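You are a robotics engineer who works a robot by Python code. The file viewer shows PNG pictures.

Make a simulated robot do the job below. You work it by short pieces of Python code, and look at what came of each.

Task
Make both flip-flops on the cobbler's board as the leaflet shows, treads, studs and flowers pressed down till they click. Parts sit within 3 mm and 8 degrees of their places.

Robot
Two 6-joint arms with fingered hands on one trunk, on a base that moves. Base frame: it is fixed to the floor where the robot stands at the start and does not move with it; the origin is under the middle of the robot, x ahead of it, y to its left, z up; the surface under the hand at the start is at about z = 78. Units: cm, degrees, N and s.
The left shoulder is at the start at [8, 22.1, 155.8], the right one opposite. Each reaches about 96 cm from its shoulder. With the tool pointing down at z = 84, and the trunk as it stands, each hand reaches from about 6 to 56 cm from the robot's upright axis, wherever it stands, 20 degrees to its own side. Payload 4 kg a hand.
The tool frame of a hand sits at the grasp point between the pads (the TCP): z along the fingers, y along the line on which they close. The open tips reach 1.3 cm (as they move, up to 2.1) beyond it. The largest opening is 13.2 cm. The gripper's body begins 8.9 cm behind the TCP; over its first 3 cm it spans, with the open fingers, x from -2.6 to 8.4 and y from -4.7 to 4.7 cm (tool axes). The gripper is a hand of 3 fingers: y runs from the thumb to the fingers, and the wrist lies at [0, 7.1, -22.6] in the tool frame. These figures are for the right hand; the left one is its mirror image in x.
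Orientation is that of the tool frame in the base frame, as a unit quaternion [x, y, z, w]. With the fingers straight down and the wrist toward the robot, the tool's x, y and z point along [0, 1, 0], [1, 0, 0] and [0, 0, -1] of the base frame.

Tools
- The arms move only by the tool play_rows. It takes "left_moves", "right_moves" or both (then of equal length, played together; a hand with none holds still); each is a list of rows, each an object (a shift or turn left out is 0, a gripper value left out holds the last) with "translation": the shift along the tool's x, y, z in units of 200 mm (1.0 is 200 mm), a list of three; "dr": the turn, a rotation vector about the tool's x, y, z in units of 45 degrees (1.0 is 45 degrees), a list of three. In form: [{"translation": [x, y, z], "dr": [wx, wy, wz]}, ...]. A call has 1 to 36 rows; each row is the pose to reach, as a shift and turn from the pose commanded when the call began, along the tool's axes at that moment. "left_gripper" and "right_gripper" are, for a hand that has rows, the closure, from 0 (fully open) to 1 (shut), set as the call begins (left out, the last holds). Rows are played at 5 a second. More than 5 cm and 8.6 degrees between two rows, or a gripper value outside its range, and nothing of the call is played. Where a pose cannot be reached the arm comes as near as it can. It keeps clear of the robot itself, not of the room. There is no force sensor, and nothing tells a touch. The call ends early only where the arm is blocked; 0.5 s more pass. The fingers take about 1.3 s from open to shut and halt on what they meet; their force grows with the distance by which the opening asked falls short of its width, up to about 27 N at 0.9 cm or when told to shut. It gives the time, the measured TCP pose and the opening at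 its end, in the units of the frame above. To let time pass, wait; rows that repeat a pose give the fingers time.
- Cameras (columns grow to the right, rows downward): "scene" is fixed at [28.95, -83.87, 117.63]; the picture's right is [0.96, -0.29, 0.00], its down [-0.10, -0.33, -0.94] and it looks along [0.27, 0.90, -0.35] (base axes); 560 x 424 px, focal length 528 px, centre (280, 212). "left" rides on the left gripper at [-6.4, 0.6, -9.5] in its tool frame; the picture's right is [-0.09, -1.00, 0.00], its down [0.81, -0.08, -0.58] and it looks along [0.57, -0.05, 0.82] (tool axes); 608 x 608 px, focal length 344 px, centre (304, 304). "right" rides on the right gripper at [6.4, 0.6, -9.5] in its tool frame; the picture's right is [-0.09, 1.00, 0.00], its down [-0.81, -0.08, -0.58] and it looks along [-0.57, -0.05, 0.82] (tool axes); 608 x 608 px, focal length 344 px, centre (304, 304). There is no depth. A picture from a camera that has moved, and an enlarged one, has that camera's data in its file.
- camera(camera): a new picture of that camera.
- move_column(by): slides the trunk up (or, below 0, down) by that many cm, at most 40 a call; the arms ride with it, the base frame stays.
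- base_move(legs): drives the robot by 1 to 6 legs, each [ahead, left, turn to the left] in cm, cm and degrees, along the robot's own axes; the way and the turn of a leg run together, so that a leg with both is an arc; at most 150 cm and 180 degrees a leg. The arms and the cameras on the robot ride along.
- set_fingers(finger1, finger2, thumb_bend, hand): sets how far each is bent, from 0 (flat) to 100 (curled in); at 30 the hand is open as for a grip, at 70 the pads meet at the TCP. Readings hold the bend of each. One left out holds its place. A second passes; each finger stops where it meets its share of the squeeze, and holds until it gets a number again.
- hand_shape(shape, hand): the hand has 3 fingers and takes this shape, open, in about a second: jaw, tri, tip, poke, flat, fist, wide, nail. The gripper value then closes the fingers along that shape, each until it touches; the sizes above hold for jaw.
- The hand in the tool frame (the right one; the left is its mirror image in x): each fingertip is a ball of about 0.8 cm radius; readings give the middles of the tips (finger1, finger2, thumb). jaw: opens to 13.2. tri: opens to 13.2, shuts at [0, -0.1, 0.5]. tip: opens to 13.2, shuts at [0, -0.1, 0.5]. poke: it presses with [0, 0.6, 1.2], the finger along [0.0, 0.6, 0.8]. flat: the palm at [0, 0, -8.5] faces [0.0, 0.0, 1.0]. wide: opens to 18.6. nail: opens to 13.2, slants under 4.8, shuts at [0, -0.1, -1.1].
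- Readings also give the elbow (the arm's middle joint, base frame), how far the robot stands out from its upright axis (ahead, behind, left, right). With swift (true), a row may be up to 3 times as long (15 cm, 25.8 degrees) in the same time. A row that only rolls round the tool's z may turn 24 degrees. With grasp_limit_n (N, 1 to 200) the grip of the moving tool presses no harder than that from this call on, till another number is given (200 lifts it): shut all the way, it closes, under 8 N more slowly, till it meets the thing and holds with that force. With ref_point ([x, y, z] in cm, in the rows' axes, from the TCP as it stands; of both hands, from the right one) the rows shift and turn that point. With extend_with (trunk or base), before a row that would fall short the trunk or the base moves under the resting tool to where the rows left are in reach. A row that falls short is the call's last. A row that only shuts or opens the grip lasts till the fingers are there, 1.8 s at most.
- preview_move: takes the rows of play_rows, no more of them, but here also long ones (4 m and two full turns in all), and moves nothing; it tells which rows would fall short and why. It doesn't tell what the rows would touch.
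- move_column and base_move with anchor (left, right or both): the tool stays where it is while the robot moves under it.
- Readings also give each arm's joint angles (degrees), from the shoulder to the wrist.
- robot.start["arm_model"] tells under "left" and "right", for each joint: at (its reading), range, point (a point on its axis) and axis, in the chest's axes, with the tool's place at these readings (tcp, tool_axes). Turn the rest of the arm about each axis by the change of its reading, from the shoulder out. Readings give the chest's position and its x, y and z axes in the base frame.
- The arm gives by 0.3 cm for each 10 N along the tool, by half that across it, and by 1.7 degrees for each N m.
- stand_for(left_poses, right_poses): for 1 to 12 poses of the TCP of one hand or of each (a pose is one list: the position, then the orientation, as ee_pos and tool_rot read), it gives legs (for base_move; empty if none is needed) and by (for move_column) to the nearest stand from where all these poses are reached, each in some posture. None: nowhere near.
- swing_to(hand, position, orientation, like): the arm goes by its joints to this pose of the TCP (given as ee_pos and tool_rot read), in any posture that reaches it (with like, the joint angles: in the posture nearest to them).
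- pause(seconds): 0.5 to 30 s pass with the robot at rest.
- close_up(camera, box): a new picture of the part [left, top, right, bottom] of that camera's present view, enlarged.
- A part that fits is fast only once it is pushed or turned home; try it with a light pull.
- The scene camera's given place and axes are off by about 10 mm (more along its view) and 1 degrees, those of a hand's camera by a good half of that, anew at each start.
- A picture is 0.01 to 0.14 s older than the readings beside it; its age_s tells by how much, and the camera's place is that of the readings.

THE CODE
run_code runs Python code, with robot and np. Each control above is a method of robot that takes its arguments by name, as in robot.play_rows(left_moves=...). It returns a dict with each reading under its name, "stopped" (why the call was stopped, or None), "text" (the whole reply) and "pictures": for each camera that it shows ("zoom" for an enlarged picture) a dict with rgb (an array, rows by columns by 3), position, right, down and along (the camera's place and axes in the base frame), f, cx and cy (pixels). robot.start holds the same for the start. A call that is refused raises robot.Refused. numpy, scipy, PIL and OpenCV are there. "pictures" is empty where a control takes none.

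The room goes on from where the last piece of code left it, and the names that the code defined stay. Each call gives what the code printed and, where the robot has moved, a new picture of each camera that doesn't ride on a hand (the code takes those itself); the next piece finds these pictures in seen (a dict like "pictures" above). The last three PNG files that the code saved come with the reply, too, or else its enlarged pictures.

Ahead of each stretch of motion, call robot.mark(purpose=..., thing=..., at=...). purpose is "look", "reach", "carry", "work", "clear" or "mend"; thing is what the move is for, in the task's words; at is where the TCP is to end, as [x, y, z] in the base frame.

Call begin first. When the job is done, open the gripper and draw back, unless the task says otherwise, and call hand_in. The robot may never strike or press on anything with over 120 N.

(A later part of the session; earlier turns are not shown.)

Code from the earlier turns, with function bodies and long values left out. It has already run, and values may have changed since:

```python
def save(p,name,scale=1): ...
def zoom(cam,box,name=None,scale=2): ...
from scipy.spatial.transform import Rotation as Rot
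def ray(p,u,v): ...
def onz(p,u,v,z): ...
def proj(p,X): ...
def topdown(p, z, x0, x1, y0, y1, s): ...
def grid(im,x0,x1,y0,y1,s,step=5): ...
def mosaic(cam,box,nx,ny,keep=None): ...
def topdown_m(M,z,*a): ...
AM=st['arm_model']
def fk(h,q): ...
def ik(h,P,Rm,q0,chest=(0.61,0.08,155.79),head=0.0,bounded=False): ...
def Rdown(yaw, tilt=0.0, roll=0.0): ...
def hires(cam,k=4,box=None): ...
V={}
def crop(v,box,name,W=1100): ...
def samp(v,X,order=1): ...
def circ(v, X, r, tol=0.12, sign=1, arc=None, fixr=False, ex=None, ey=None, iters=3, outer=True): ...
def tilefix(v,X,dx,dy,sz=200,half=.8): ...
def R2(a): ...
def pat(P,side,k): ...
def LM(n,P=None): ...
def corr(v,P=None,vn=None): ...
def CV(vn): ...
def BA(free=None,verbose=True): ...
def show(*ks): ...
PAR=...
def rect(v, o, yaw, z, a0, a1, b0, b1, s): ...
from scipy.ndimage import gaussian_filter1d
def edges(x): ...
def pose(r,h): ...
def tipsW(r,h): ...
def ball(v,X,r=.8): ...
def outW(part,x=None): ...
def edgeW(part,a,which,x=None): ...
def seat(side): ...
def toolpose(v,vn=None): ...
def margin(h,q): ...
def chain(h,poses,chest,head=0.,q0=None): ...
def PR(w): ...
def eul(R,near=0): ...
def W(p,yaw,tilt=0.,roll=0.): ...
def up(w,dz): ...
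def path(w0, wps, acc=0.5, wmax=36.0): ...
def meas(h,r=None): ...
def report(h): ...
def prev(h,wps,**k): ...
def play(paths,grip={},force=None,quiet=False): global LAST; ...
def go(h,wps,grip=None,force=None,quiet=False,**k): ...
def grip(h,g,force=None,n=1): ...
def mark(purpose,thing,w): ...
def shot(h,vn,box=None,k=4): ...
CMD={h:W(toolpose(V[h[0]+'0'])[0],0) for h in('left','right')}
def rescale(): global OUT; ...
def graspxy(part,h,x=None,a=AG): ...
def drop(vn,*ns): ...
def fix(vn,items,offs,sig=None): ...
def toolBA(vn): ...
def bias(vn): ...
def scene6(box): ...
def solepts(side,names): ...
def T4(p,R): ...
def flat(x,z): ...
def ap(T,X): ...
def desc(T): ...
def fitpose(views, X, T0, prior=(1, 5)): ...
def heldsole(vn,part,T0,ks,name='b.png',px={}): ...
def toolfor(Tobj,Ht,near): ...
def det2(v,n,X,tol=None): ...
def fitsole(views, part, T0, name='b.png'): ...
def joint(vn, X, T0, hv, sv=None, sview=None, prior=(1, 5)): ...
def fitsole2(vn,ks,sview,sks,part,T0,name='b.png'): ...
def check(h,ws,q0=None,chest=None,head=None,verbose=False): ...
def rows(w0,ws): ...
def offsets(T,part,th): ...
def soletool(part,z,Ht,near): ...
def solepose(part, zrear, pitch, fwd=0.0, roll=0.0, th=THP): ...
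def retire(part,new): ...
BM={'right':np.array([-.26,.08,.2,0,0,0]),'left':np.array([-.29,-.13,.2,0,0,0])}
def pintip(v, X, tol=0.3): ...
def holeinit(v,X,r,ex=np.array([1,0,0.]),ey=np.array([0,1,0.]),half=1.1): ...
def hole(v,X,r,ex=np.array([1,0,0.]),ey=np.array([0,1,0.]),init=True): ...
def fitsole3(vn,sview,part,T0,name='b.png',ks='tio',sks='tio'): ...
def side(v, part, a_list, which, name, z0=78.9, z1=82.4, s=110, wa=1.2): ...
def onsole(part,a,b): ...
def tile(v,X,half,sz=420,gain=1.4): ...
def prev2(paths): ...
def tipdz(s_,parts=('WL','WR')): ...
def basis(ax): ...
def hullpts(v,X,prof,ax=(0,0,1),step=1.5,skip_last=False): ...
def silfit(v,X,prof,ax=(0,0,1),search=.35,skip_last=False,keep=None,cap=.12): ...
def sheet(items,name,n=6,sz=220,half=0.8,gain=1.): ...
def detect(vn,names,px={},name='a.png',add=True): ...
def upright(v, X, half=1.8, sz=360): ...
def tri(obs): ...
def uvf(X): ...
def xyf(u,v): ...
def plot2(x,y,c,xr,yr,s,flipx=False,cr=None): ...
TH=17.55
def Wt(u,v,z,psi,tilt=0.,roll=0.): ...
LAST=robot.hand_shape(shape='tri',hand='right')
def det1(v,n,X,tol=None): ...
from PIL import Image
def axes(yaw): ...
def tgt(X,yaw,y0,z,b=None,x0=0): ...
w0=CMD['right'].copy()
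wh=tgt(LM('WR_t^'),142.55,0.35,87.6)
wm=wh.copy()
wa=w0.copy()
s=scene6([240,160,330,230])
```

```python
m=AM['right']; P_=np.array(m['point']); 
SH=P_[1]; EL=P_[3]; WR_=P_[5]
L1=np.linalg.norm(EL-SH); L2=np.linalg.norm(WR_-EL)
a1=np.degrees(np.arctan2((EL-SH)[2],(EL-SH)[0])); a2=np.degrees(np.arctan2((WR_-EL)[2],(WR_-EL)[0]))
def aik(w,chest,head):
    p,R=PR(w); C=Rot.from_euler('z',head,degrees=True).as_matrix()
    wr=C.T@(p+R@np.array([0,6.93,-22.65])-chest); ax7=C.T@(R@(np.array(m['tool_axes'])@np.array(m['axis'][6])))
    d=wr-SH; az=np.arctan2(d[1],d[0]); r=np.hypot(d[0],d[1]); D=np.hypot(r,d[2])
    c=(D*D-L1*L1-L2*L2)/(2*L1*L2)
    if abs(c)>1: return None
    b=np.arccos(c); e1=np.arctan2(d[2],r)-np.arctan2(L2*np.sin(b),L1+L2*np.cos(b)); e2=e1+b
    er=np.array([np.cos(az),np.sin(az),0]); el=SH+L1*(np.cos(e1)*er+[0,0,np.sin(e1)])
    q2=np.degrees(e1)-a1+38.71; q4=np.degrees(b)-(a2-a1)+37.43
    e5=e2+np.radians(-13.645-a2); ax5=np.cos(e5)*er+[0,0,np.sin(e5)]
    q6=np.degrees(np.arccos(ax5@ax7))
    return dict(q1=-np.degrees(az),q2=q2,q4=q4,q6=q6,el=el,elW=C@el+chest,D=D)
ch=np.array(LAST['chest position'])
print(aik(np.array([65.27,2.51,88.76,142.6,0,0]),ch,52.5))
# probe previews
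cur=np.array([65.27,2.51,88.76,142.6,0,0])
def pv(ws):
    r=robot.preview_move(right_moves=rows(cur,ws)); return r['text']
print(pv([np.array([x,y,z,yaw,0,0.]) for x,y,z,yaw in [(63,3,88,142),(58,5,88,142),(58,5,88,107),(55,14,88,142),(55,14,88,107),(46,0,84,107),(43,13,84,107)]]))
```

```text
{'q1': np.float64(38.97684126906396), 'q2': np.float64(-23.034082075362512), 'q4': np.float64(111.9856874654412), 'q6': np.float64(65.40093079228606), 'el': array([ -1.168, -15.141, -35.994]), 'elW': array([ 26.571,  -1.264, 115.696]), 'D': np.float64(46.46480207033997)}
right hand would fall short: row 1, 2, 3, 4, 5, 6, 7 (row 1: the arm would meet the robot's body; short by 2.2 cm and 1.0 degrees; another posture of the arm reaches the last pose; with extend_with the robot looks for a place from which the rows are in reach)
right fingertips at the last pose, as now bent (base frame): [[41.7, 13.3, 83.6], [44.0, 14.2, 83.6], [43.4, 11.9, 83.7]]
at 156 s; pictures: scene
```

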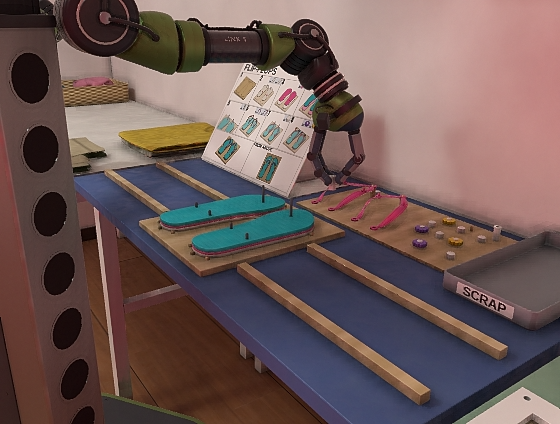

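```python
def need():
    N={}
    for n in ['tu1','st3','st4','fy2']: N[n]=[[tgt(LM(n),TH+psi,0.3,z,np.zeros(3)) for z in (80,85)] for psi in (115,125,135)]
    for n in ['st1','st2','st5','fp1','fp2','fy1','st6']: N[n]=[[tgt(LM(n),TH+psi,0.3,z,np.zeros(3)) for z in (80,85)] for psi in (105,115,125,135)]
    for n,v in (('sA',-18),('sB',-7.5)): N[n]=[[Wt(76.2,v,z,90) for z in (81.5,88)]]
    for p_ in ['WR','WL']:
        N[p_+'t']=[[tgt(LM(p_+'_t^'),TH+psi,0.3,z,np.zeros(3)) for z in (83,88)] for psi in (90,105,125)]
        for k in 'io': N[p_+k]=[[tgt(LM(p_+'_'+k+'^'),TH+psi,0.3,z,np.zeros(3)) for z in (82,86)] for psi in (100,116)]
        u,v=uvf(LM(p_+'_t^'))[:2]; N[p_+'s']=[[Wt(u-6.5,v+(-1 if p_=='WR' else 1),z,90) for z in (83.5,87.5)]]
    return N
NEED=need()
def elclear(el):
    return np.hypot(max(el[0]-2,0) if el[0]>0 else 0,el[1])-15
def score1(w,ch,head):
    r=aik(w,ch,head)
    if r is None: return -99,None
    sc=dict(el=elclear(r['el'])*3,q6=115-r['q6'],q6b=r['q6']-12,q4=147-r['q4'],st=(r['q4']-12)-22,q2=r['q2']+66,q1=107-abs(r['q1']))
    k=min(sc,key=sc.get); return sc[k],k
def scoreS(u,v,head,z,verbose=False):
    xy=xyf(u,v)[:2]; ch=np.r_[xy+0.3*np.array([np.cos(np.radians(head)),np.sin(np.radians(head))]),z]; out={}
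    for n,alts in NEED.items():
        out[n]=max(min((score1(w,ch,head) for w in ws),key=lambda t:t[0]) for ws in alts[::1]) if True else 0
        if not verbose and out[n][0]<-5: return out[n][0],n
    n=min(out,key=lambda k:out[k][0])
    if verbose: print({k:(round(a),b) for k,(a,b) in out.items()})
    return out[n][0],n+str(out[n][1])
import itertools,time
res=[];t0=time.time()
for u,v,hd,z in itertools.product([14,17,20],[-4,0,4,8,12,16],[TH-10,TH,TH+10,TH+20,TH+30],[132,138,144,150,156]):
    try: s_,n=scoreS(u,v,hd,z)
    except TypeError: continue
    res.append((round(s_,1),u,v,round(hd-TH),z,n))
res.sort(reverse=True); print(time.time()-t0); 
for r in res[:25]: print(r)
```

```text
6.077615976333618
(np.float64(0.6), 20, 0, 30, 156, 'WLsq6')
(np.float64(-1.8), 20, 8, 10, 150, 'WLsq6')
(np.float64(-2.1), 20, -4, 30, 156, 'WLsq6')
(np.float64(-3.5), 17, 12, 10, 144, 'WLsq6')
(np.float64(-3.7), 17, 4, 20, 150, 'WLsq6')
(np.float64(-4.8), 14, 0, 30, 150, 'WLsq6')
(np.float64(-4.9), 20, 12, 10, 144, 'WLsq6')
(np.float64(-4.9), 14, 16, 10, 138, 'WLsq6')
(np.float64(-5.0), 17, 8, 30, 132, 'WRi')
(np.float64(-5.0), 17, -4, 10, 132, 'sA')
(np.float64(-5.1), 20, 0, 30, 138, 'sB')
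(np.float64(-5.1), 17, 16, 0, 132, 'WLo')
(np.float64(-5.1), 17, 0, 30, 144, 'WLi')
(np.float64(-5.2), 20, 16, -10, 138, 'tu1')
(np.float64(-5.2), 20, 12, 20, 132, 'WRi')
(np.float64(-5.2), 17, -4, 20, 138, 'sB')
(np.float64(-5.3), 20, 12, 0, 144, 'WLs')
(np.float64(-5.3), 20, 4, 0, 144, 'WLo')
(np.float64(-5.3), 20, 0, 20, 138, 'sB')
(np.float64(-5.3), 20, -4, 20, 150, 'WLo')
(np.float64(-5.4), 20, 0, 0, 150, 'tu1')
(np.float64(-5.4), 20, -4, 0, 132, 'sA')
(np.float64(-5.4), 17, 12, -10, 132, 'WRs')
(np.float64(-5.4), 17, 8, 20, 144, 'WRo')
(np.float64(-5.4), 17, -4, 30, 132, 'sA')
at 156 s; pictures: none, as the robot has not moved
```

```python
ALL=need()
def scoreS(u,v,head,z,N,verbose=False):
    xy=np.array(xyf(u,v))[:2]; ch=np.r_[xy+0.3*np.array([np.cos(np.radians(head)),np.sin(np.radians(head))]),z]; out={}
    for n,alts in N.items():
        out[n]=max((min((score1(w,ch,head) for w in ws),key=lambda t:t[0]) for ws in alts),key=lambda t:t[0])
        if not verbose and out[n][0]<-8: return out[n][0],n
    n=min(out,key=lambda k:out[k][0])
    if verbose: print({k:(round(a),b) for k,(a,b) in out.items()})
    return out[n][0],n+str(out[n][1])
def search(N,us=[11,14,17],vs=range(-12,21,4),hs=range(-10,41,10),zs=[132,138,144,150,156],n=10):
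    res=[]
    for u,v,hd,z in itertools.product(us,vs,hs,zs):
        s_,k=scoreS(u,v,TH+hd,z,N); res.append((round(float(s_),1),u,v,hd,z,k))
    res.sort(reverse=True)
    for r in res[:n]: print(r)
    print()
small={k:v for k,v in ALL.items() if k not in('sA','sB','WRs','WLs')}
search(small)
search({k:ALL[k] for k in ('sA','sB','WRs','WLs')})
print(uvf([15.1,9.15,0]))
scoreS(17.15,4.17,52.5,151.8,ALL,True)
```

```text
(2.0, 17, 4, 20, 150, 'WLoq6')
(1.8, 17, 12, 10, 144, 'tu1st')
(1.7, 17, 20, 0, 132, 'WLoq6')
(1.7, 17, -4, 40, 156, 'tu1st')
(1.2, 11, -4, 40, 150, 'WLoq6')
(1.1, 14, 0, 30, 150, 'WLoq6')
(-0.2, 11, 4, 20, 144, 'WLoq6')
(-0.8, 17, -8, 40, 156, 'st6st')
(-0.9, 17, 0, 20, 150, 'WLoq6')
(-1.0, 17, 8, 10, 144, 'WLoq6')

(10.7, 14, 16, 10, 150, 'WLsq6')
(10.4, 14, 20, 10, 150, 'sAst')
(10.0, 17, 16, 10, 150, 'WLsq6')
(8.9, 17, 8, 20, 156, 'WLsq6')
(8.8, 11, 20, 10, 144, 'WLsq6')
(8.7, 17, 20, 0, 150, 'sAst')
(8.7, 17, 16, 0, 150, 'WLsq6')
(8.7, 14, 20, 10, 144, 'WLsq6')
(8.4, 11, 12, 20, 150, 'WLsq6')
(7.7, 14, 4, 30, 156, 'WLsq6')

[17.156  4.171  0.   ]
{'tu1': (6, 'st'), 'st3': (18, 'st'), 'st4': (22, 'st'), 'fy2': (22, 'st'), 'st1': (35, 'st'), 'st2': (32, 'st'), 'st5': (31, 'st'), 'fp1': (31, 'el'), 'fp2': (37, 'st'), 'fy1': (29, 'st'), 'st6': (24, 'st'), 'sA': (27, 'q6'), 'sB': (17, 'q6'), 'WRt': (5, 'el'), 'WRi': (19, 'q2'), 'WRo': (-30, 'el'), 'WRs': (-1, 'el'), 'WLt': (22, 'el'), 'WLi': (11, 'q6'), 'WLo': (4, 'q6'), 'WLs': (1, 'q6')}
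at 156 s; pictures: none, as the robot has not moved
```

```python
ch=np.array(LAST['chest position'])
def pv(ws):
    r=robot.preview_move(right_moves=rows(cur,ws)); t=r['text'].split('\n')[0]; return t[:170]
safe=Wt(70,-8,88,95)
for n,z in [('WR_t^',87.6),('WR_t^',83.2),('WR_i^',84),('WR_o^',84),('WL_t^',87.6),('WL_i^',84),('WL_o^',84)]:
    for psi in [45,64,80,90,100,116]:
        w=tgt(LM(n),TH+psi,0.3,z,np.zeros(3)); r=aik(w,ch,52.5)
        print(n,z,psi,np.round(r['el'],1),'q1 %.0f q2 %.0f q6 %.0f'%(r['q1'],r['q2'],r['q6']),pv([safe,w]))
```

```text
WR_t^ 87.6 45 [  0.1 -17.8 -36.7] q1 30 q2 -19 q6 118 right hand would fall short: row 2 (row 2: joint 5 at its end (1 is at the shoulder); short by 1.5 cm and 6.0 degrees; the last pose is in reach with the trunk moved by 5
WR_t^ 87.6 64 [ -1.6 -17.6 -36.3] q1 27 q2 -21 q6 109 every row is in reach
WR_t^ 87.6 80 [ -3.1 -17.3 -35.8] q1 25 q2 -24 q6 101 right hand would fall short: row 2 (row 2: the arm would meet the robot's body; short by 0.7 cm and 1.0 degrees; the last pose is in reach with the trunk moved by 5.0 cm;
WR_t^ 87.6 90 [ -4.2 -17.  -35.5] q1 24 q2 -26 q6 94 right hand would fall short: row 2 (row 2: the arm would meet the robot's body; short by 1.9 cm and 1.0 degrees; the last pose is in reach with the trunk moved by 5.0 cm;
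WR_t^ 87.6 100 [ -5.2 -16.6 -35.1] q1 23 q2 -27 q6 88 right hand would fall short: row 2 (row 2: the arm would meet the robot's body; short by 3.0 cm and 1.0 degrees; no clear posture reaches the last pose from here; it does
WR_t^ 87.6 116 [ -6.7 -15.8 -34.3] q1 24 q2 -30 q6 76 right hand would fall short: row 2 (row 2: the arm would meet the robot's body; short by 4.3 cm and 6.0 degrees; no clear posture reaches the last pose from here; it does
WR_t^ 83.2 45 [  0.8 -18.3 -36.9] q1 30 q2 -18 q6 112 every row is in reach
WR_t^ 83.2 64 [ -0.8 -18.  -36.5] q1 27 q2 -20 q6 103 every row is in reach
WR_t^ 83.2 80 [ -2.3 -17.7 -36.1] q1 25 q2 -22 q6 95 every row is in reach
WR_t^ 83.2 90 [ -3.3 -17.4 -35.8] q1 24 q2 -24 q6 89 right hand would fall short: row 2 (row 2: the arm would meet the robot's body; short by 0.9 cm and 0.0 degrees; the last pose is in reach with the trunk moved by 5.0 cm;
WR_t^ 83.2 100 [ -4.3 -17.  -35.4] q1 23 q2 -26 q6 82 right hand would fall short: row 2 (row 2: the arm would meet the robot's body; short by 2.2 cm and 1.0 degrees; the last pose is in reach with the trunk moved by 5.0 cm;
WR_t^ 83.2 116 [ -5.7 -16.2 -34.8] q1 24 q2 -28 q6 71 right hand would fall short: row 2 (row 2: the arm would meet the robot's body; short by 3.7 cm and 5.0 degrees; no clear posture reaches the last pose from here; it does
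WR_i^ 84 45 [-10.1 -15.  -32.6] q1 22 q2 -36 q6 109 right hand would fall short: row 2 (row 2: the arm would meet the robot's body; short by 11.5 cm and 22.0 degrees; no clear posture reaches the last pose from here; it do
WR_i^ 84 64 [-11.9 -17.3 -31.9] q1 14 q2 -38 q6 104 right hand would fall short: row 2 (row 2: the arm would meet the robot's body; short by 12.9 cm and 15.0 degrees; no clear posture reaches the last pose from here; it do
WR_i^ 84 80 [-13.4 -19.3 -31.3] q1 8 q2 -40 q6 98 right hand would fall short: row 2 (row 2: the arm would meet the robot's body; short by 14.1 cm and 7.0 degrees; another posture of the arm reaches the last pose; with e
WR_i^ 84 90 [-14.3 -20.6 -30.7] q1 4 q2 -41 q6 94 right hand would fall short: row 2 (row 2: the arm would meet the robot's body; short by 14.6 cm and 2.0 degrees; another posture of the arm reaches the last pose; with e
WR_i^ 84 100 [-15.1 -21.9 -30.2] q1 1 q2 -43 q6 90 right hand would fall short: row 2 (row 2: the arm would meet the robot's body; short by 15.2 cm and 2.0 degrees; another posture of the arm reaches the last pose; with e
WR_i^ 84 116 [-16.3 -23.7 -29.2] q1 -4 q2 -45 q6 82 right hand would fall short: row 2 (row 2: the arm would meet the robot's body; short by 15.8 cm and 12.0 degrees; another posture of the arm reaches the last pose; with 
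WR_o^ 84 45 [ -5.7  -8.4 -32.5] q1 46 q2 -36 q6 98 right hand would fall short: row 2 (row 2: the arm would meet the robot's body; short by 12.3 cm and 22.0 degrees; no clear posture reaches the last pose from here; it do
WR_o^ 84 64 [ -8.   -8.5 -31.5] q1 41 q2 -39 q6 89 right hand would fall short: row 2 (row 2: the arm would meet the robot's body; short by 13.9 cm and 15.0 degrees; no clear posture reaches the last pose from here; it do
WR_o^ 84 80 [ -9.6  -8.2 -30.6] q1 39 q2 -42 q6 80 right hand would fall short: row 2 (row 2: the arm would meet the robot's body; short by 15.0 cm and 8.0 degrees; no clear posture reaches the last pose from here; it doe
WR_o^ 84 90 [-10.3  -7.7 -30. ] q1 39 q2 -43 q6 72 right hand would fall short: row 2 (row 2: the arm would meet the robot's body; short by 15.6 cm and 2.0 degrees; no clear posture reaches the last pose from here; it doe
WR_o^ 84 100 [-10.5  -6.7 -29.3] q1 41 q2 -45 q6 64 right hand would fall short: row 2 (row 2: the arm would meet the robot's body; short by 16.1 cm and 2.0 degrees; no clear posture reaches the last pose from here; it doe
WR_o^ 84 116 [ -8.9  -3.5 -28.4] q1 49 q2 -47 q6 48 right hand would fall short: row 2 (row 2: the arm would meet the robot's body; short by 16.8 cm and 12.0 degrees; no clear posture reaches the last pose from here; it do
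WL_t^ 87.6 45 [  1.5 -21.  -37.2] q1 10 q2 -15 q6 126 right hand would fall short: row 2 (row 2: joint 5 at its end (1 is at the shoulder); short by 6.4 cm and 23.0 degrees; no clear posture reaches the last pose from here; 
WL_t^ 87.6 64 [  0.4 -21.3 -37. ] q1 6 q2 -17 q6 121 right hand would fall short: row 2 (row 2: joint 5 at its end (1 is at the shoulder); short by 3.1 cm and 7.0 degrees; the last pose is in reach with the trunk moved by 5
WL_t^ 87.6 80 [ -0.8 -21.6 -36.7] q1 3 q2 -19 q6 114 every row is in reach
WL_t^ 87.6 90 [ -1.7 -21.9 -36.5] q1 1 q2 -20 q6 109 every row is in reach
WL_t^ 87.6 100 [ -2.7 -22.1 -36.3] q1 0 q2 -21 q6 104 every row is in reach
WL_t^ 87.6 116 [ -4.3 -22.3 -35.8] q1 -1 q2 -24 q6 94 every row is in reach
WL_i^ 84 45 [ -8.2 -23.6 -34.2] q1 -6 q2 -31 q6 118 right hand would fall short: row 2 (row 2: joint 5 at its end (1 is at the shoulder); short by 8.9 cm and 16.0 degrees; the last pose is in reach with the trunk moved by 
WL_i^ 84 64 [ -8.2 -25.7 -34.1] q1 -13 q2 -31 q6 116 every row is in reach
WL_i^ 84 80 [ -8.3 -27.5 -33.8] q1 -19 q2 -32 q6 113 every row is in reach
WL_i^ 84 90 [ -8.3 -28.7 -33.6] q1 -23 q2 -33 q6 111 every row is in reach
WL_i^ 84 100 [ -8.4 -29.9 -33.3] q1 -26 q2 -34 q6 108 every row is in reach
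WL_i^ 84 116 [ -8.5 -31.9 -32.7] q1 -32 q2 -36 q6 102 every row is in reach
WL_o^ 84 45 [ -4.2 -25.7 -35.6] q1 -17 q2 -25 q6 120 right hand would fall short: row 2 (row 2: joint 5 at its end (1 is at the shoulder); short by 13.5 cm and 24.0 degrees; the last pose is in reach with the trunk moved by
WL_o^ 84 64 [ -3.7 -26.9 -35.6] q1 -23 q2 -25 q6 120 right hand would fall short: row 2 (row 2: joint 5 at its end (1 is at the shoulder); short by 9.1 cm and 10.0 degrees; the last pose is in reach with the trunk moved by 
WL_o^ 84 80 [ -3.6 -28.  -35.5] q1 -28 q2 -25 q6 119 right hand would fall short: row 2 (row 2: joint 5 at its end (1 is at the shoulder); short by 3.5 cm and 2.0 degrees; the last pose is in reach with the trunk moved by 5
WL_o^ 84 90 [ -3.5 -28.8 -35.4] q1 -31 q2 -26 q6 117 every row is in reach
WL_o^ 84 100 [ -3.6 -29.6 -35.2] q1 -34 q2 -27 q6 114 every row is in reach
WL_o^ 84 116 [ -3.7 -31.  -34.8] q1 -39 q2 -28 q6 109 every row is in reach
at 156 s; pictures: scene
```

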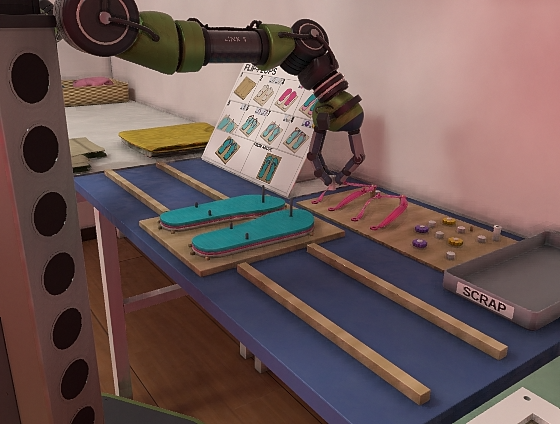

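```python
def elclear(el):
    return np.hypot(max(el[0]+12,0),max(-el[1]-8,0))-13.2
def need():
    N={}
    for n in ['tu1','st3','st4','fy2']: N[n]=[[tgt(LM(n),TH+psi,0.3,z,np.zeros(3)) for z in (80,85)] for psi in (115,125,140)]
    for n in ['st1','fp1','st6']: N[n]=[[tgt(LM(n),TH+psi,0.3,z,np.zeros(3)) for z in (80,85)] for psi in (105,120,135)]
    for n,v in (('sA',-18),('sB',-7.5)): N[n]=[[Wt(76.2,v,z,90) for z in (81.5,88)]]
    for p_ in ['WR','WL']:
        N[p_+'t']=[[tgt(LM(p_+'_t^'),TH+psi,0.3,z,np.zeros(3)) for z in (83,88)] for psi in (75,90,105,125)]
        for k in 'io': N[p_+k]=[[tgt(LM(p_+'_'+k+'^'),TH+psi,0.3,z,np.zeros(3)) for z in (82,85)] for psi in (64,90,116,135)]
        u,v=uvf(LM(p_+'_t^'))[:2]; N[p_+'s']=[[Wt(u-6.5,v+(-1 if p_=='WR' else 1),z,90) for z in (83.5,87.5)]]
    return N
ALL=need()
small={k:v for k,v in ALL.items() if k not in('sA','sB','WRs','WLs')}
G=dict(us=[8,11,14,17],vs=range(-12,21,4),hs=range(-20,41,10),zs=[132,138,144,150,156],n=8)
search(ALL,**G); search(small,**G)
board={k:v for k,v in ALL.items() if k[0]=='W'}
search(board,**G)
```

```text
(0.2, 17, -4, 40, 156, 'WRsel')
(-2.1, 17, -8, 40, 156, 'WLsq6')
(-3.7, 17, 4, 20, 150, 'WLsq6')
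(-4.9, 14, 16, 10, 138, 'WLsq6')
(-5.4, 14, 0, 30, 150, 'WRoel')
(-6.2, 8, 12, 30, 138, 'WRiel')
(-6.6, 17, 0, 30, 150, 'WLsq6')
(-6.7, 14, 8, 10, 144, 'WLsq6')

(8.3, 17, 0, 20, 150, 'st6st')
(7.4, 17, 4, 10, 144, 'WLoq6')
(6.3, 14, -4, 30, 150, 'st6st')
(6.3, 14, -8, 40, 150, 'WLoq6')
(6.0, 17, 8, 0, 138, 'WLoq6')
(5.9, 17, -4, 30, 150, 'WLoq6')
(5.9, 11, 4, 10, 138, 'WLoq6')
(5.6, 14, 0, 20, 144, 'WLoq6')

(24.0, 11, 20, -20, 156, 'WLsq6')
(23.8, 8, 20, -10, 156, 'WLsq6')
(22.8, 14, 20, -20, 156, 'WLsq6')
(22.7, 11, 20, -10, 156, 'WLsq6')
(22.2, 8, 20, 0, 156, 'WRiel')
(21.8, 17, 20, -20, 156, 'WLsq6')
(21.3, 14, 20, -10, 156, 'WRiq6')
(21.0, 11, 16, -20, 156, 'WLsq6')
at 156 s; pictures: none, as the robot has not moved
```

```python
res=[]
for v,hd,z in itertools.product(range(-6,7,2),range(10,36,5),[144,146,148,150,152,154]):
    s_,k=scoreS(17.15,v,TH+hd,z,small)
    if s_>3:
        a=[scoreS(17.15,v,TH+hd,zz,{n:ALL[n]}) for n in ('sA','WRs','sB','WLs') for zz in (z,158)]
        res.append((round(float(s_),1),v,hd,z,k,[round(float(x[0])) for x in a]))
res.sort(reverse=True)
for r in res[:20]: print(r)
```

```text
(9.8, 4, 10, 146, 'WLoq6', [16, -99, 4, 19, 10, -99, -9, 8])
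(9.6, 2, 20, 150, 'tu1st', [20, 6, 9, 13, 13, -6, -6, 6])
(9.6, 2, 15, 148, 'WLoq6', [17, -2, 5, 18, 11, -99, -8, 6])
(9.3, -2, 30, 152, 'WRtel', [20, 16, 8, 10, 13, 6, -5, 4])
(9.2, -4, 35, 154, 'st6st', [22, 19, 7, 8, 15, 10, -3, 3])
(8.9, 0, 25, 150, 'WLoq6', [19, 12, 7, 11, 11, 1, -7, 5])
(8.9, 0, 20, 150, 'st6st', [18, 5, 6, 16, 12, -13, -7, 5])
(8.7, 4, 15, 148, 'WRoel', [19, -1, 8, 15, 12, -99, -7, 8])
(8.7, 4, 15, 146, 'WLoq6', [16, -1, 6, 15, 9, -99, -10, 8])
(8.6, 2, 20, 148, 'WLoq6', [17, 6, 6, 13, 10, -6, -8, 6])
(8.4, 0, 25, 152, 'tu1st', [21, 12, 10, 11, 14, 1, -4, 5])
(8.4, -4, 30, 152, 'WLoq6', [19, 15, 5, 13, 12, 3, -7, 3])
(8.2, 2, 10, 146, 'WLoq6', [15, -99, 1, 17, 9, -99, -11, 6])
(8.2, 0, 15, 148, 'WLoq6', [16, -4, 2, 15, 10, -99, -10, 5])
(7.8, -4, 35, 152, 'WLoq6', [20, 19, 7, 8, 12, 10, -6, 3])
(7.6, -2, 25, 150, 'WLoq6', [17, 11, 4, 15, 10, -3, -9, 4])
(7.6, -6, 30, 152, 'WLoq6', [17, 14, 2, 11, 11, -2, -8, 2])
(7.2, 4, 10, 144, 'WLoq6', [14, -99, 2, 19, 7, -99, -12, 8])
(7.1, 0, 20, 148, 'WLoq6', [16, 5, 3, 16, 9, -13, -10, 5])
(7.0, 6, 10, 144, 'WRoel', [15, -16, 5, 17, 8, -99, -10, 9])
at 156 s; pictures: none, as the robot has not moved
```

```python
tb=np.array(xyf(17.15,0))[:2]; d=tb-np.array([15.1,9.15]); a=np.radians(52.5-5)
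leg=[float(d@[np.cos(a),np.sin(a)]),float(d@[-np.sin(a),np.cos(a)]),-10.0]; print(leg)
robot.mark(purpose='carry',thing='toe post',at=[58.2,5.0,83.3])
LAST=robot.base_move(legs=[leg],anchor='right'); print(LAST['text'])
```

```text
[-2.0876866490376966, -3.6107982424208065, -10.0]
time: 158.0
left_ee_pos: [18.89, 55.7, 92.39]
left_tool_rot: [0.864, 0.503, -0.002, -0.003]
left_opening: 9.32
left_shape: jaw
left_bend: [41.0, 42.0, 42.0]
left_fingertips: [[-1.25, 5.48, 0.62], [1.21, 5.5, 0.56], [-0.03, -5.63, 0.38]]
left_joint angles: [12.9, -11.0, 0.0, 108.3, -40.7, -98.9, -90.9]
left_elbow: [5.32, 23.96, 114.26]
right_ee_pos: [65.18, 2.47, 88.64]
right_tool_rot: [-0.441, 0.897, -0.001, 0.0]
right_opening: 0.69
right_shape: tri
right_bend: [70.0, 70.0, 68.0]
right_fingertips: [[1.24, 0.96, 0.36], [-1.17, 1.0, 0.4], [-0.05, -0.95, 0.34]]
right_joint angles: [12.9, -19.0, 0.0, 108.9, -37.7, -75.5, -107.8]
right_elbow: [29.8, -10.09, 115.19]
trunk travel left (down, up): [-77.1, 6.9]
robot x, y, heading: [16.3, 4.94, 42.6]
stands out: [43.8, 29.0, 43.6, 40.5]
chest position: [16.52, 5.13, 151.74]
chest axes: [[0.7377, 0.6752, -0.0012], [-0.6752, 0.7377, -0.0005], [0.0005, 0.0012, 1.0]]
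at 158 s; pictures: scene
```

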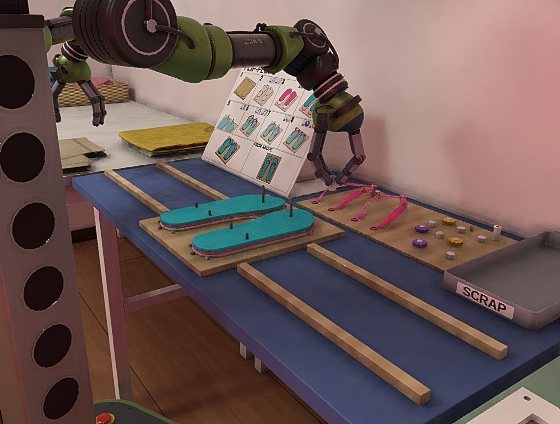

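```python
print(meas('right') if True else 0)
def pvw(h,wps,**k):
    ws=path(CMD[h],wps,**k); 
    if len(ws)>36: ws=[ws[i] for i in np.unique(np.linspace(0,len(ws)-1,36).round().astype(int))]
    t=robot.preview_move(**{h+'_moves':rows(CMD[h],ws)})['text'].split('\n')[0]
    ch=np.array(LAST['chest position']); hd=LAST['robot x, y, heading'][2]
    sc=[score1(w,ch,hd) for w in ws]; i=int(np.argmin([s[0] for s in sc]))
    print(len(ws),'rows;',t[:200],'; margin %.0f %s at %d'%(sc[i][0],sc[i][1],i)); return 'every row is in reach' in t
def go2(h,wps,grip=None,force=None,**k):
    if pvw(h,wps,**k): return go(h,wps,grip=grip,force=force,**k)
    raise RuntimeError('not in reach')
mm=meas('right'); print(mm)
```

```text
[ 65.18    2.47   88.64  142.361   0.051   0.103]
[ 65.18    2.47   88.64  142.361   0.051   0.103]
at 158 s; pictures: none, as the robot has not moved
```

```python
CMD['right']=np.array([65.18,2.47,88.64,142.35,0,0]); BM['right']=np.array([0,0,.05,0,0,0.])
ch=np.array(LAST['chest position']); hd=LAST['robot x, y, heading'][2]
def psis(X,zs,ps=range(60,150,10)):
    ch=np.array(LAST['chest position']); hd=LAST['robot x, y, heading'][2]
    print([(p,)+tuple((lambda t:(round(t[0]),t[1]))(min((score1(tgt(X,TH+p,.3,z,np.zeros(3)),ch,hd) for z in zs),key=lambda t:t[0]))) for p in ps])
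psis(LM('WR_t^'),[83,88]); psis(LM('WL_t^'),[83,88])
wh=tgt(LM('WR_t^'),TH+110,0.35,87.6)
go2('right',[(up(wh,0.5),10),(wh,3)])
shot('right','r25')
Image.fromarray(V['r25']['rgb']).resize((1216,1216),Image.LANCZOS).save('b.png')
crop(V['r25'],[850,750,1650,1450],'c.png')
V['s9']=s9=scene6([255,160,325,225]); crop(s9,[255*6,160*6,325*6,225*6],'d.png')
```

```text
[(60, -5, 'q6'), (70, -1, 'q6'), (80, 4, 'q6'), (90, 10, 'q6'), (100, 13, 'el'), (110, 11, 'el'), (120, 10, 'el'), (130, 8, 'el'), (140, 6, 'el')]
[(60, -12, 'q6'), (70, -9, 'q6'), (80, -5, 'q6'), (90, -1, 'q6'), (100, 4, 'q6'), (110, 10, 'q6'), (120, 16, 'q6'), (130, 22, 'q6'), (140, 22, 'el')]
7 rows; every row is in reach ; margin 10 el at 2
right t 159.9 stop None meas [ 58.14   4.72  87.64 127.45   0.22  -0.07] -cmd [ 0.02 -0.22  0.09 -0.1   0.22 -0.07] open 0.66 tips [[1.24, 0.96, 0.36], [-1.14, 0.91, 0.41], [-0.05, -0.95, 0.34]] q [-2.3, -22.1, 0.0, 109.3, -39.7, -92.6, -82.8] chest z 151.7
r25 cam-derived pose - cmd [0.11 0.   0.11 0.07 0.18 0.02]
at 160 s; pictures: scene, b.png, c.png, d.png
```

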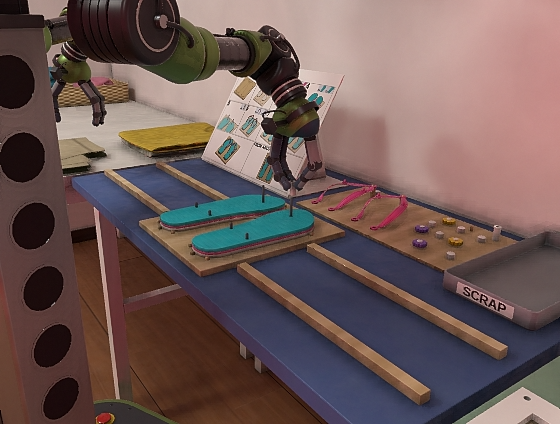

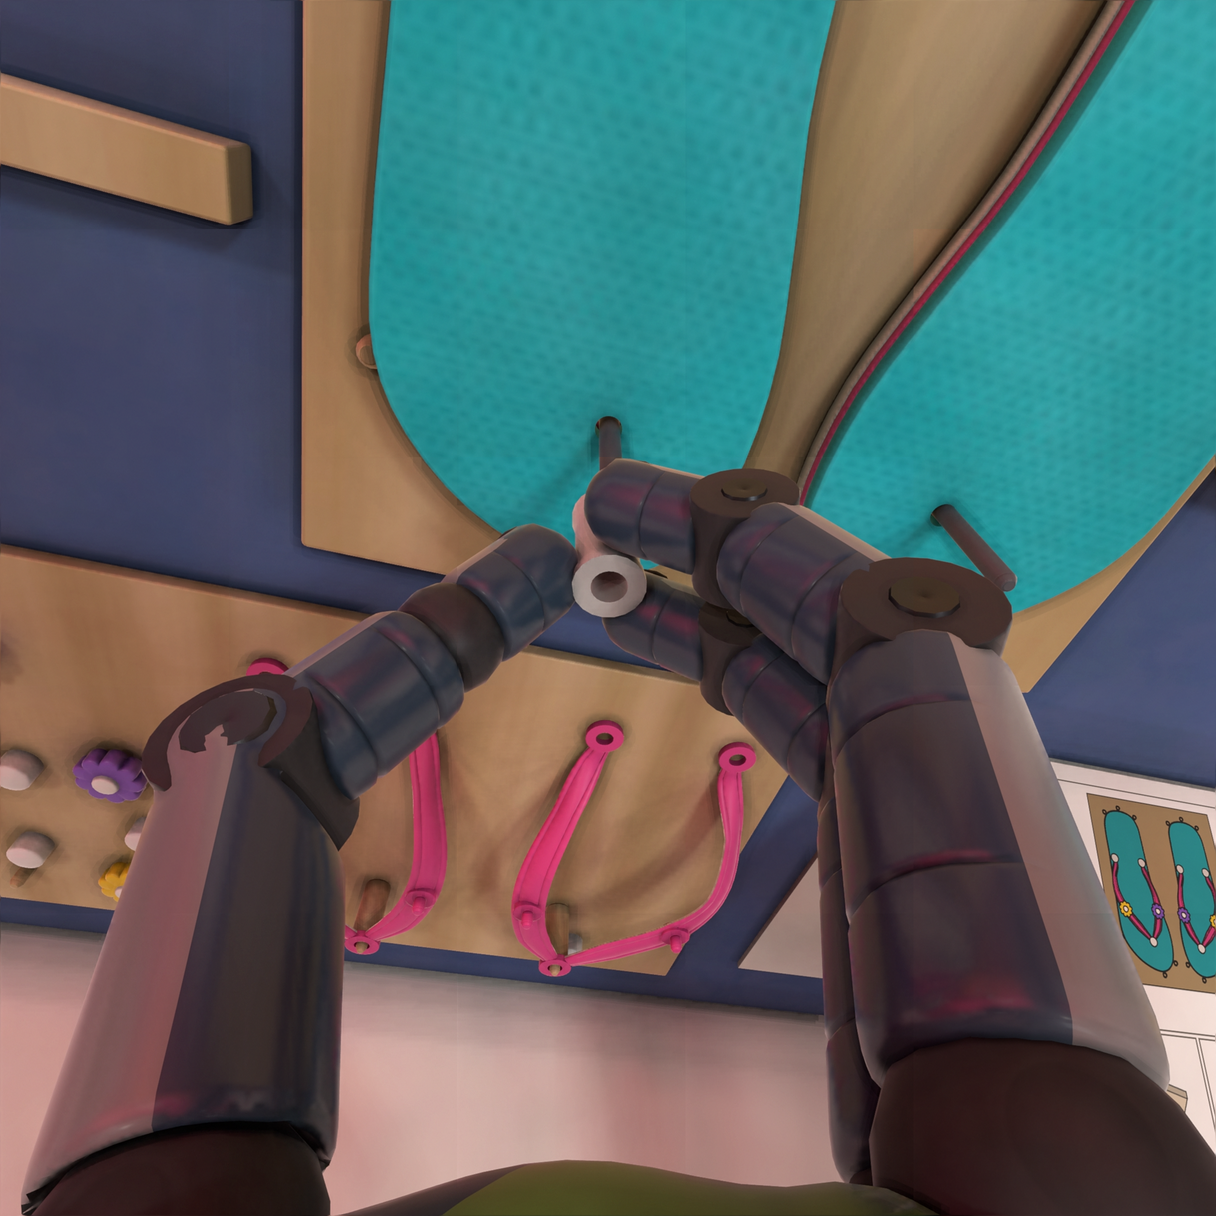

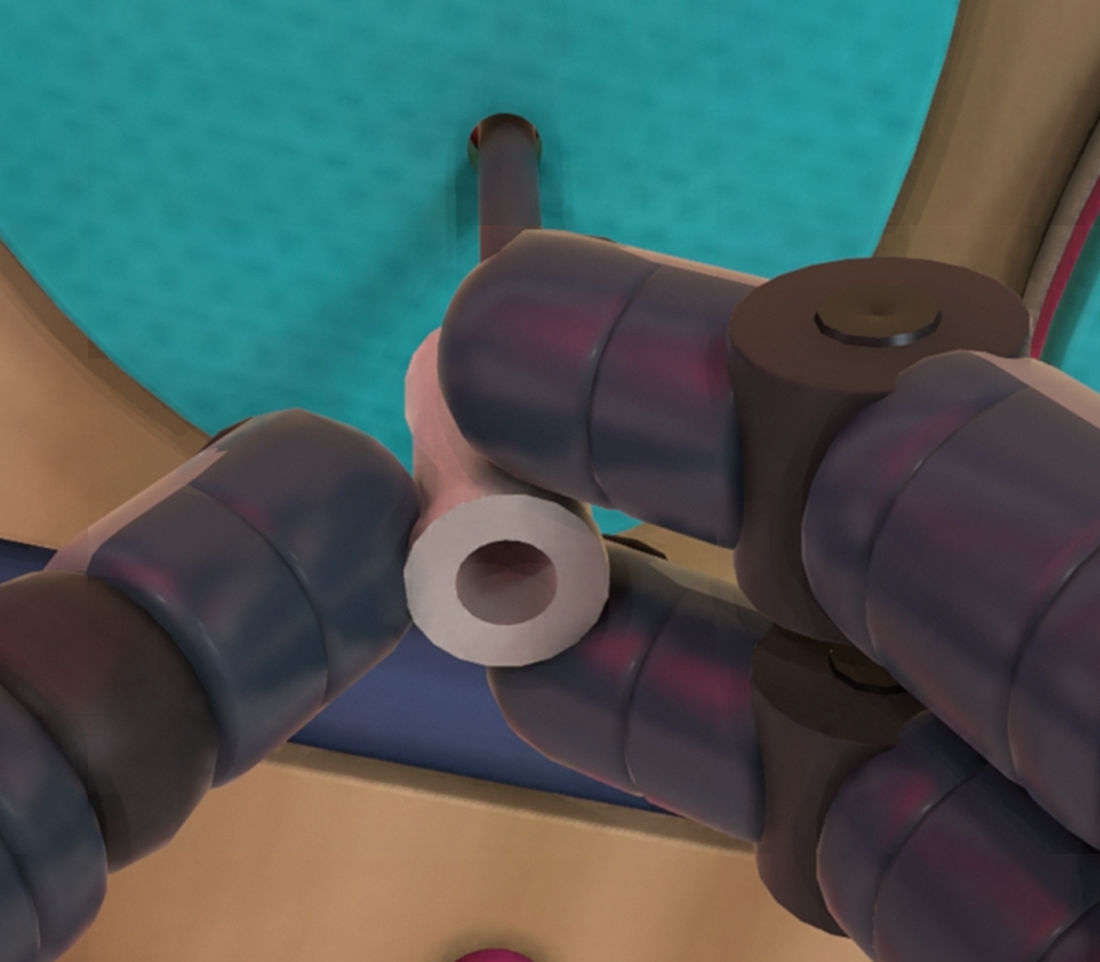

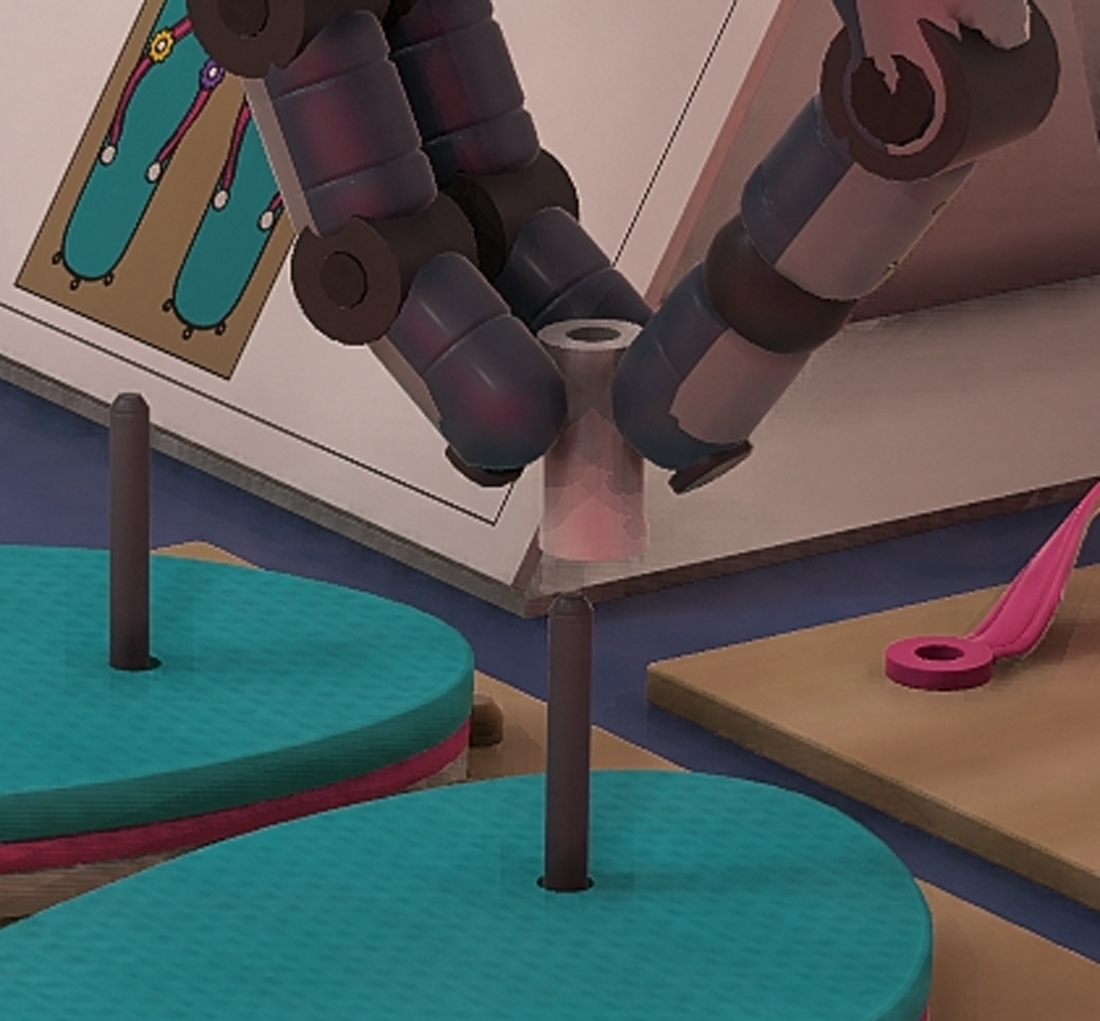

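```python
print([k for k in PAR if not k.startswith('e_')])
detect('r25',['WL_t^','ringBr','ringBl','fp2','st5','st2'])
print(tipdz(s9))
```

```text
['m_scene', 'm_left', 'm_right', 'pat', 'zw', 'zp', 'zt', 'zg', 'hpin', 'pR', 'pL', 'tR', 'tL', 'wL', 'wR', 'board', 'pegs', 'tipright0', 'tipright1', 'tipright2', 'tipleft0', 'tipleft1', 'tipleft2', 'ringAr', 'ringAl', 'ringBr', 'ringBl', 'WR', 'zW', 'WL', 'WR0', 'WR1', 'WR2', 'WL0', 'WR3', 'zWL', 'zWR', 'tu1', 'tu2', 'st1', 'st2', 'st3', 'st4', 'st5', 'st6', 'fp1', 'fp2', 'fy1', 'fy2']
WL_t^ [-0.06  0.1   0.  ] q 0.518; ringBr [-0.03  0.06  0.  ] q 0.003; ringBl [-0.04  0.07  0.  ] q 0.003; fp2 [0.   0.05 0.02] q 0.493; st5 [-0.01  0.04  0.01] q 0.197; out st2

[[0.0, 0.0, -0.01], [-0.044, 0.007, -0.121], [0.025, -0.004, -0.102], [-0.009, 0.003, 0.014], [0.054, -0.011, 0.358], [0.015, -0.004, -0.107]]
at 160 s; pictures: a.png
```

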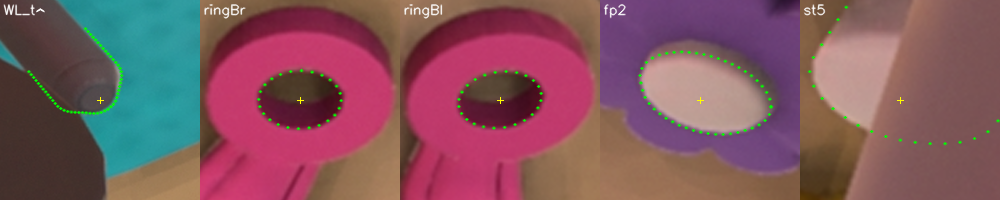

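```python
drop('r25','WL_t^','st5'); PAR['e_r25']=np.zeros(6); BA(free=['e_r25']); print(bias('r25'))
def edgeprof(v,X,zs,half=1.0):
    d=X-v['position']; hd=np.r_[d[:2],0]; hd/=np.linalg.norm(hd); ex=np.cross(hd,[0,0,1.])
    xs=np.arange(-half,half+1e-6,.005)
    I=np.log(samp(v,X+xs[None,:,None]*ex+np.array(zs)[:,None,None]*np.array([0,0,1.]))+12)
    G=np.linalg.norm(gaussian_filter1d(I,3,axis=1,order=1),axis=-1).mean(0); return xs,G,ex
def cyl(v,X,r,zs,tol=.4,dr=.03):
    xs,G,ex=edgeprof(v,X,zs,r+tol+.1); c=len(xs)//2; n=int(tol/.005)
    b=max((np.sqrt(G[i-k]*G[i+k]),i,k) for i in range(c-n,c+n) for k in range(int((r-dr)/.005),int((r+dr)/.005)+1))
    return xs[b[1]],b[2]*.005,ex
def edge1(v,X,x0,zs,tol=.1):
    xs,G,ex=edgeprof(v,X,zs,abs(x0)+tol+.1); m_=abs(xs-x0)<tol; return xs[m_][np.argmax(G[m_])],ex
hv=CV('r25'); p,R=toolBA('r25'); Xp=LM('WR_t^')
print('pin in hand cam',cyl(hv,Xp,.268,np.linspace(-3.3,-2.6,8)))
print('pin in scene',cyl(s9,Xp,.268,np.linspace(-1.3,-.4,8)))
X0=p+R@[0,.35,-.26]
a=circ(hv,X0,.32,tol=.12,sign=0); b=circ(s9,X0,.32,tol=.2,sign=0)
print(a['X'],a['r'],b['X'],b['r'])
Xt=tri([(hv,a['uv']),(s9,b['uv'])]); print(Xt)
```

```text
cost 40.2 n 511
[ 0.225  0.03   0.192 -0.034  0.657 -0.032]
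pin in hand cam (np.float64(-0.022999999999999354), 0.275, array([ 0.564, -0.826,  0.   ]))
pin in scene (np.float64(0.012000000000000677), 0.245, array([ 0.946, -0.324,  0.   ]))
[58.156  5.266 88.002] 0.32065732302151784 [58.133  5.24  88.002] 0.6729848788850991
(array([58.155,  5.267, 87.998]), [0.002, 0.013])
at 160 s; pictures: none, as the robot has not moved
```

```python
def tubemeas(vn,sv,Xp,ztop):
    hv=CV(vn); p,R=toolBA(vn)
    dh,_,exh=cyl(hv,Xp,.268,np.linspace(-3.3,-2.7,8)); ds,_,exs=cyl(sv,Xp,.268,np.linspace(-2.8,-2.,8))
    X0=p+R@[0,.35,ztop]
    a=circ(hv,X0,.32,tol=.12,sign=0); b=circ(sv,a['X'],.32,tol=.08,sign=0,fixr=True)
    Xt,_=tri([(hv,a['uv']),(sv,b['uv'])])
    Xb=Xt-[0,0,2.58]
    sb,rb,_=cyl(sv,Xb,.66,np.linspace(.0,.2,5),tol=.25)
    e,_=edge1(hv,Xb,.66,np.linspace(.02,.15,5),.15)
    print('pin lateral: hand %.3f scene %.3f'%(dh,ds),'top-pin',np.round(Xt-Xp,3),'bottom vs top: scene %.3f (r %.2f) hand %.3f'%(sb,rb,e-.66),'exh',exh.round(2),'exs',exs.round(2))
    print('bottom-pin: hand lateral %.3f scene lateral %.3f'%((Xt-Xp)@exh-dh+e-.66,(Xt-Xp)@exs-ds+sb))
    return Xt
Xt=tubemeas('r25',s9,Xp,-.26)
w=CMD['right'].copy(); w[:3]+=[-.27,0.0,-.62]
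go('right',[(w,2)])
shot('right','r26')
V['s9']=s9=scene6([255,160,325,225]); crop(s9,[275*6,175*6,310*6,215*6],'d.png',800)
detect('r26',['ringBr','ringBl','fp2']); BA(free=['e_r26']); print(bias('r26'))
Xt=tubemeas('r26',s9,Xp,-.26)
```

```text
pin lateral: hand -0.023 scene 0.012 top-pin [0.258 0.061 3.395] bottom vs top: scene 0.015 (r 0.63) hand 0.065 exh [ 0.56 -0.83  0.  ] exs [ 0.95 -0.32  0.  ]
bottom-pin: hand lateral 0.184 scene lateral 0.228
right t 161.3 stop None meas [ 58.06   4.87  86.86 127.45   0.22  -0.07] -cmd [ 0.21 -0.07 -0.07 -0.1   0.22 -0.07] open 0.66 tips [[1.24, 0.96, 0.36], [-1.14, 0.91, 0.41], [-0.05, -0.95, 0.34]] q [-2.6, -22.2, 0.0, 108.3, -39.6, -92.0, -81.9] chest z 151.7
r26 cam-derived pose - cmd [ 0.13 -0.08  0.01  0.13  0.26 -0.03]
ringBr [-0.12 -0.06  0.  ] q 0.003; ringBl [-0.12 -0.07  0.  ] q 0.003; fp2 [-0.06 -0.   -0.04] q 0.481; 
cost 41.3 n 517
[ 0.185 -0.052  0.054  0.047  0.197 -0.054]
pin lateral: hand -0.008 scene 0.012 top-pin [-0.03  -0.012  2.613] bottom vs top: scene 0.065 (r 0.67) hand 0.065 exh [ 0.55 -0.83  0.  ] exs [ 0.95 -0.32  0.  ]
bottom-pin: hand lateral 0.066 scene lateral 0.028
at 161 s; pictures: scene, d.png, a.png
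```

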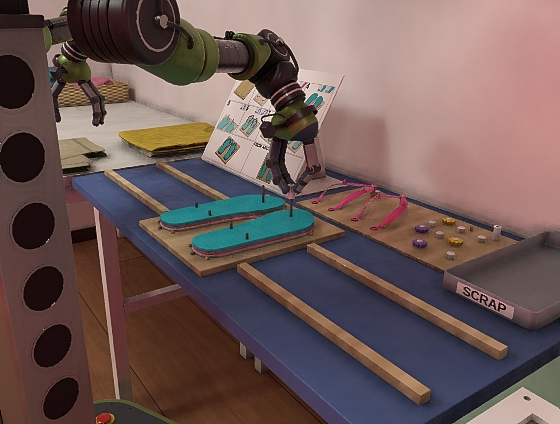

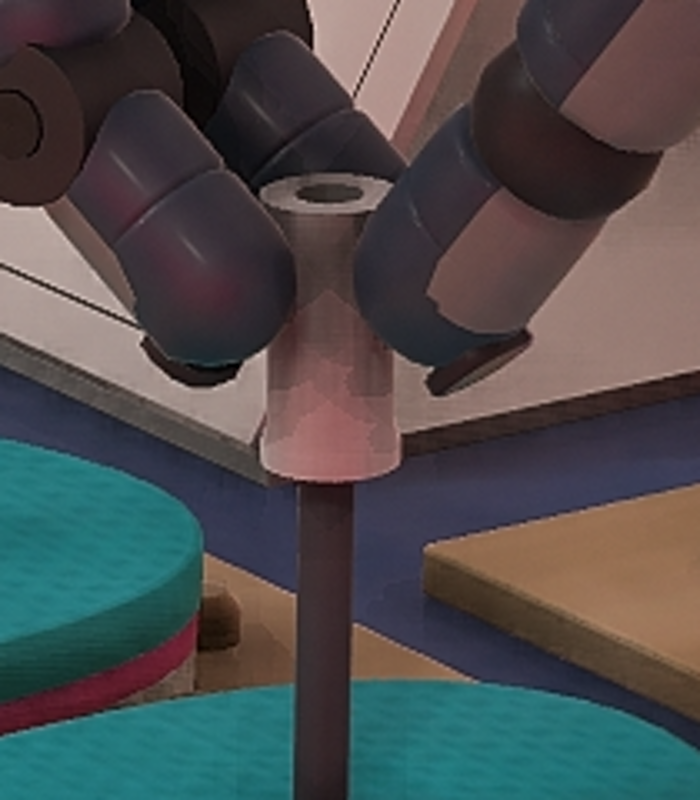

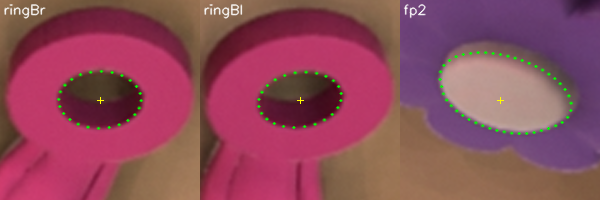

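```python
w=CMD['right'].copy(); w[:3]+=[0,0.015,-3.6]
go('right',[(up(w,2.8),1.5),(up(w,.4),3),(w,1.5)])
shot('right','r27',[152,152,456,380])
V['s9']=s9=scene6([255,160,325,225]); crop(s9,[275*6,185*6,310*6,222*6],'d.png',800)
crop(V['r27'],[850,750,1650,1450],'c.png',800)
```

```text
right t 163.9 stop None meas [ 58.03   4.99  83.53 127.45   0.22  -0.07] -cmd [ 0.18  0.04  0.2  -0.1   0.22 -0.07] open 0.49 tips [[1.22, 0.87, 0.42], [-1.19, 0.98, 0.5], [-0.05, -0.95, 0.34]] q [-2.7, -21.0, 0.0, 101.5, -39.6, -87.7, -78.2] chest z 151.7
r27 cam-derived pose - cmd [ 0.24 -0.    0.24 -0.04  0.19 -0.07]
at 164 s; pictures: scene, d.png, c.png
```

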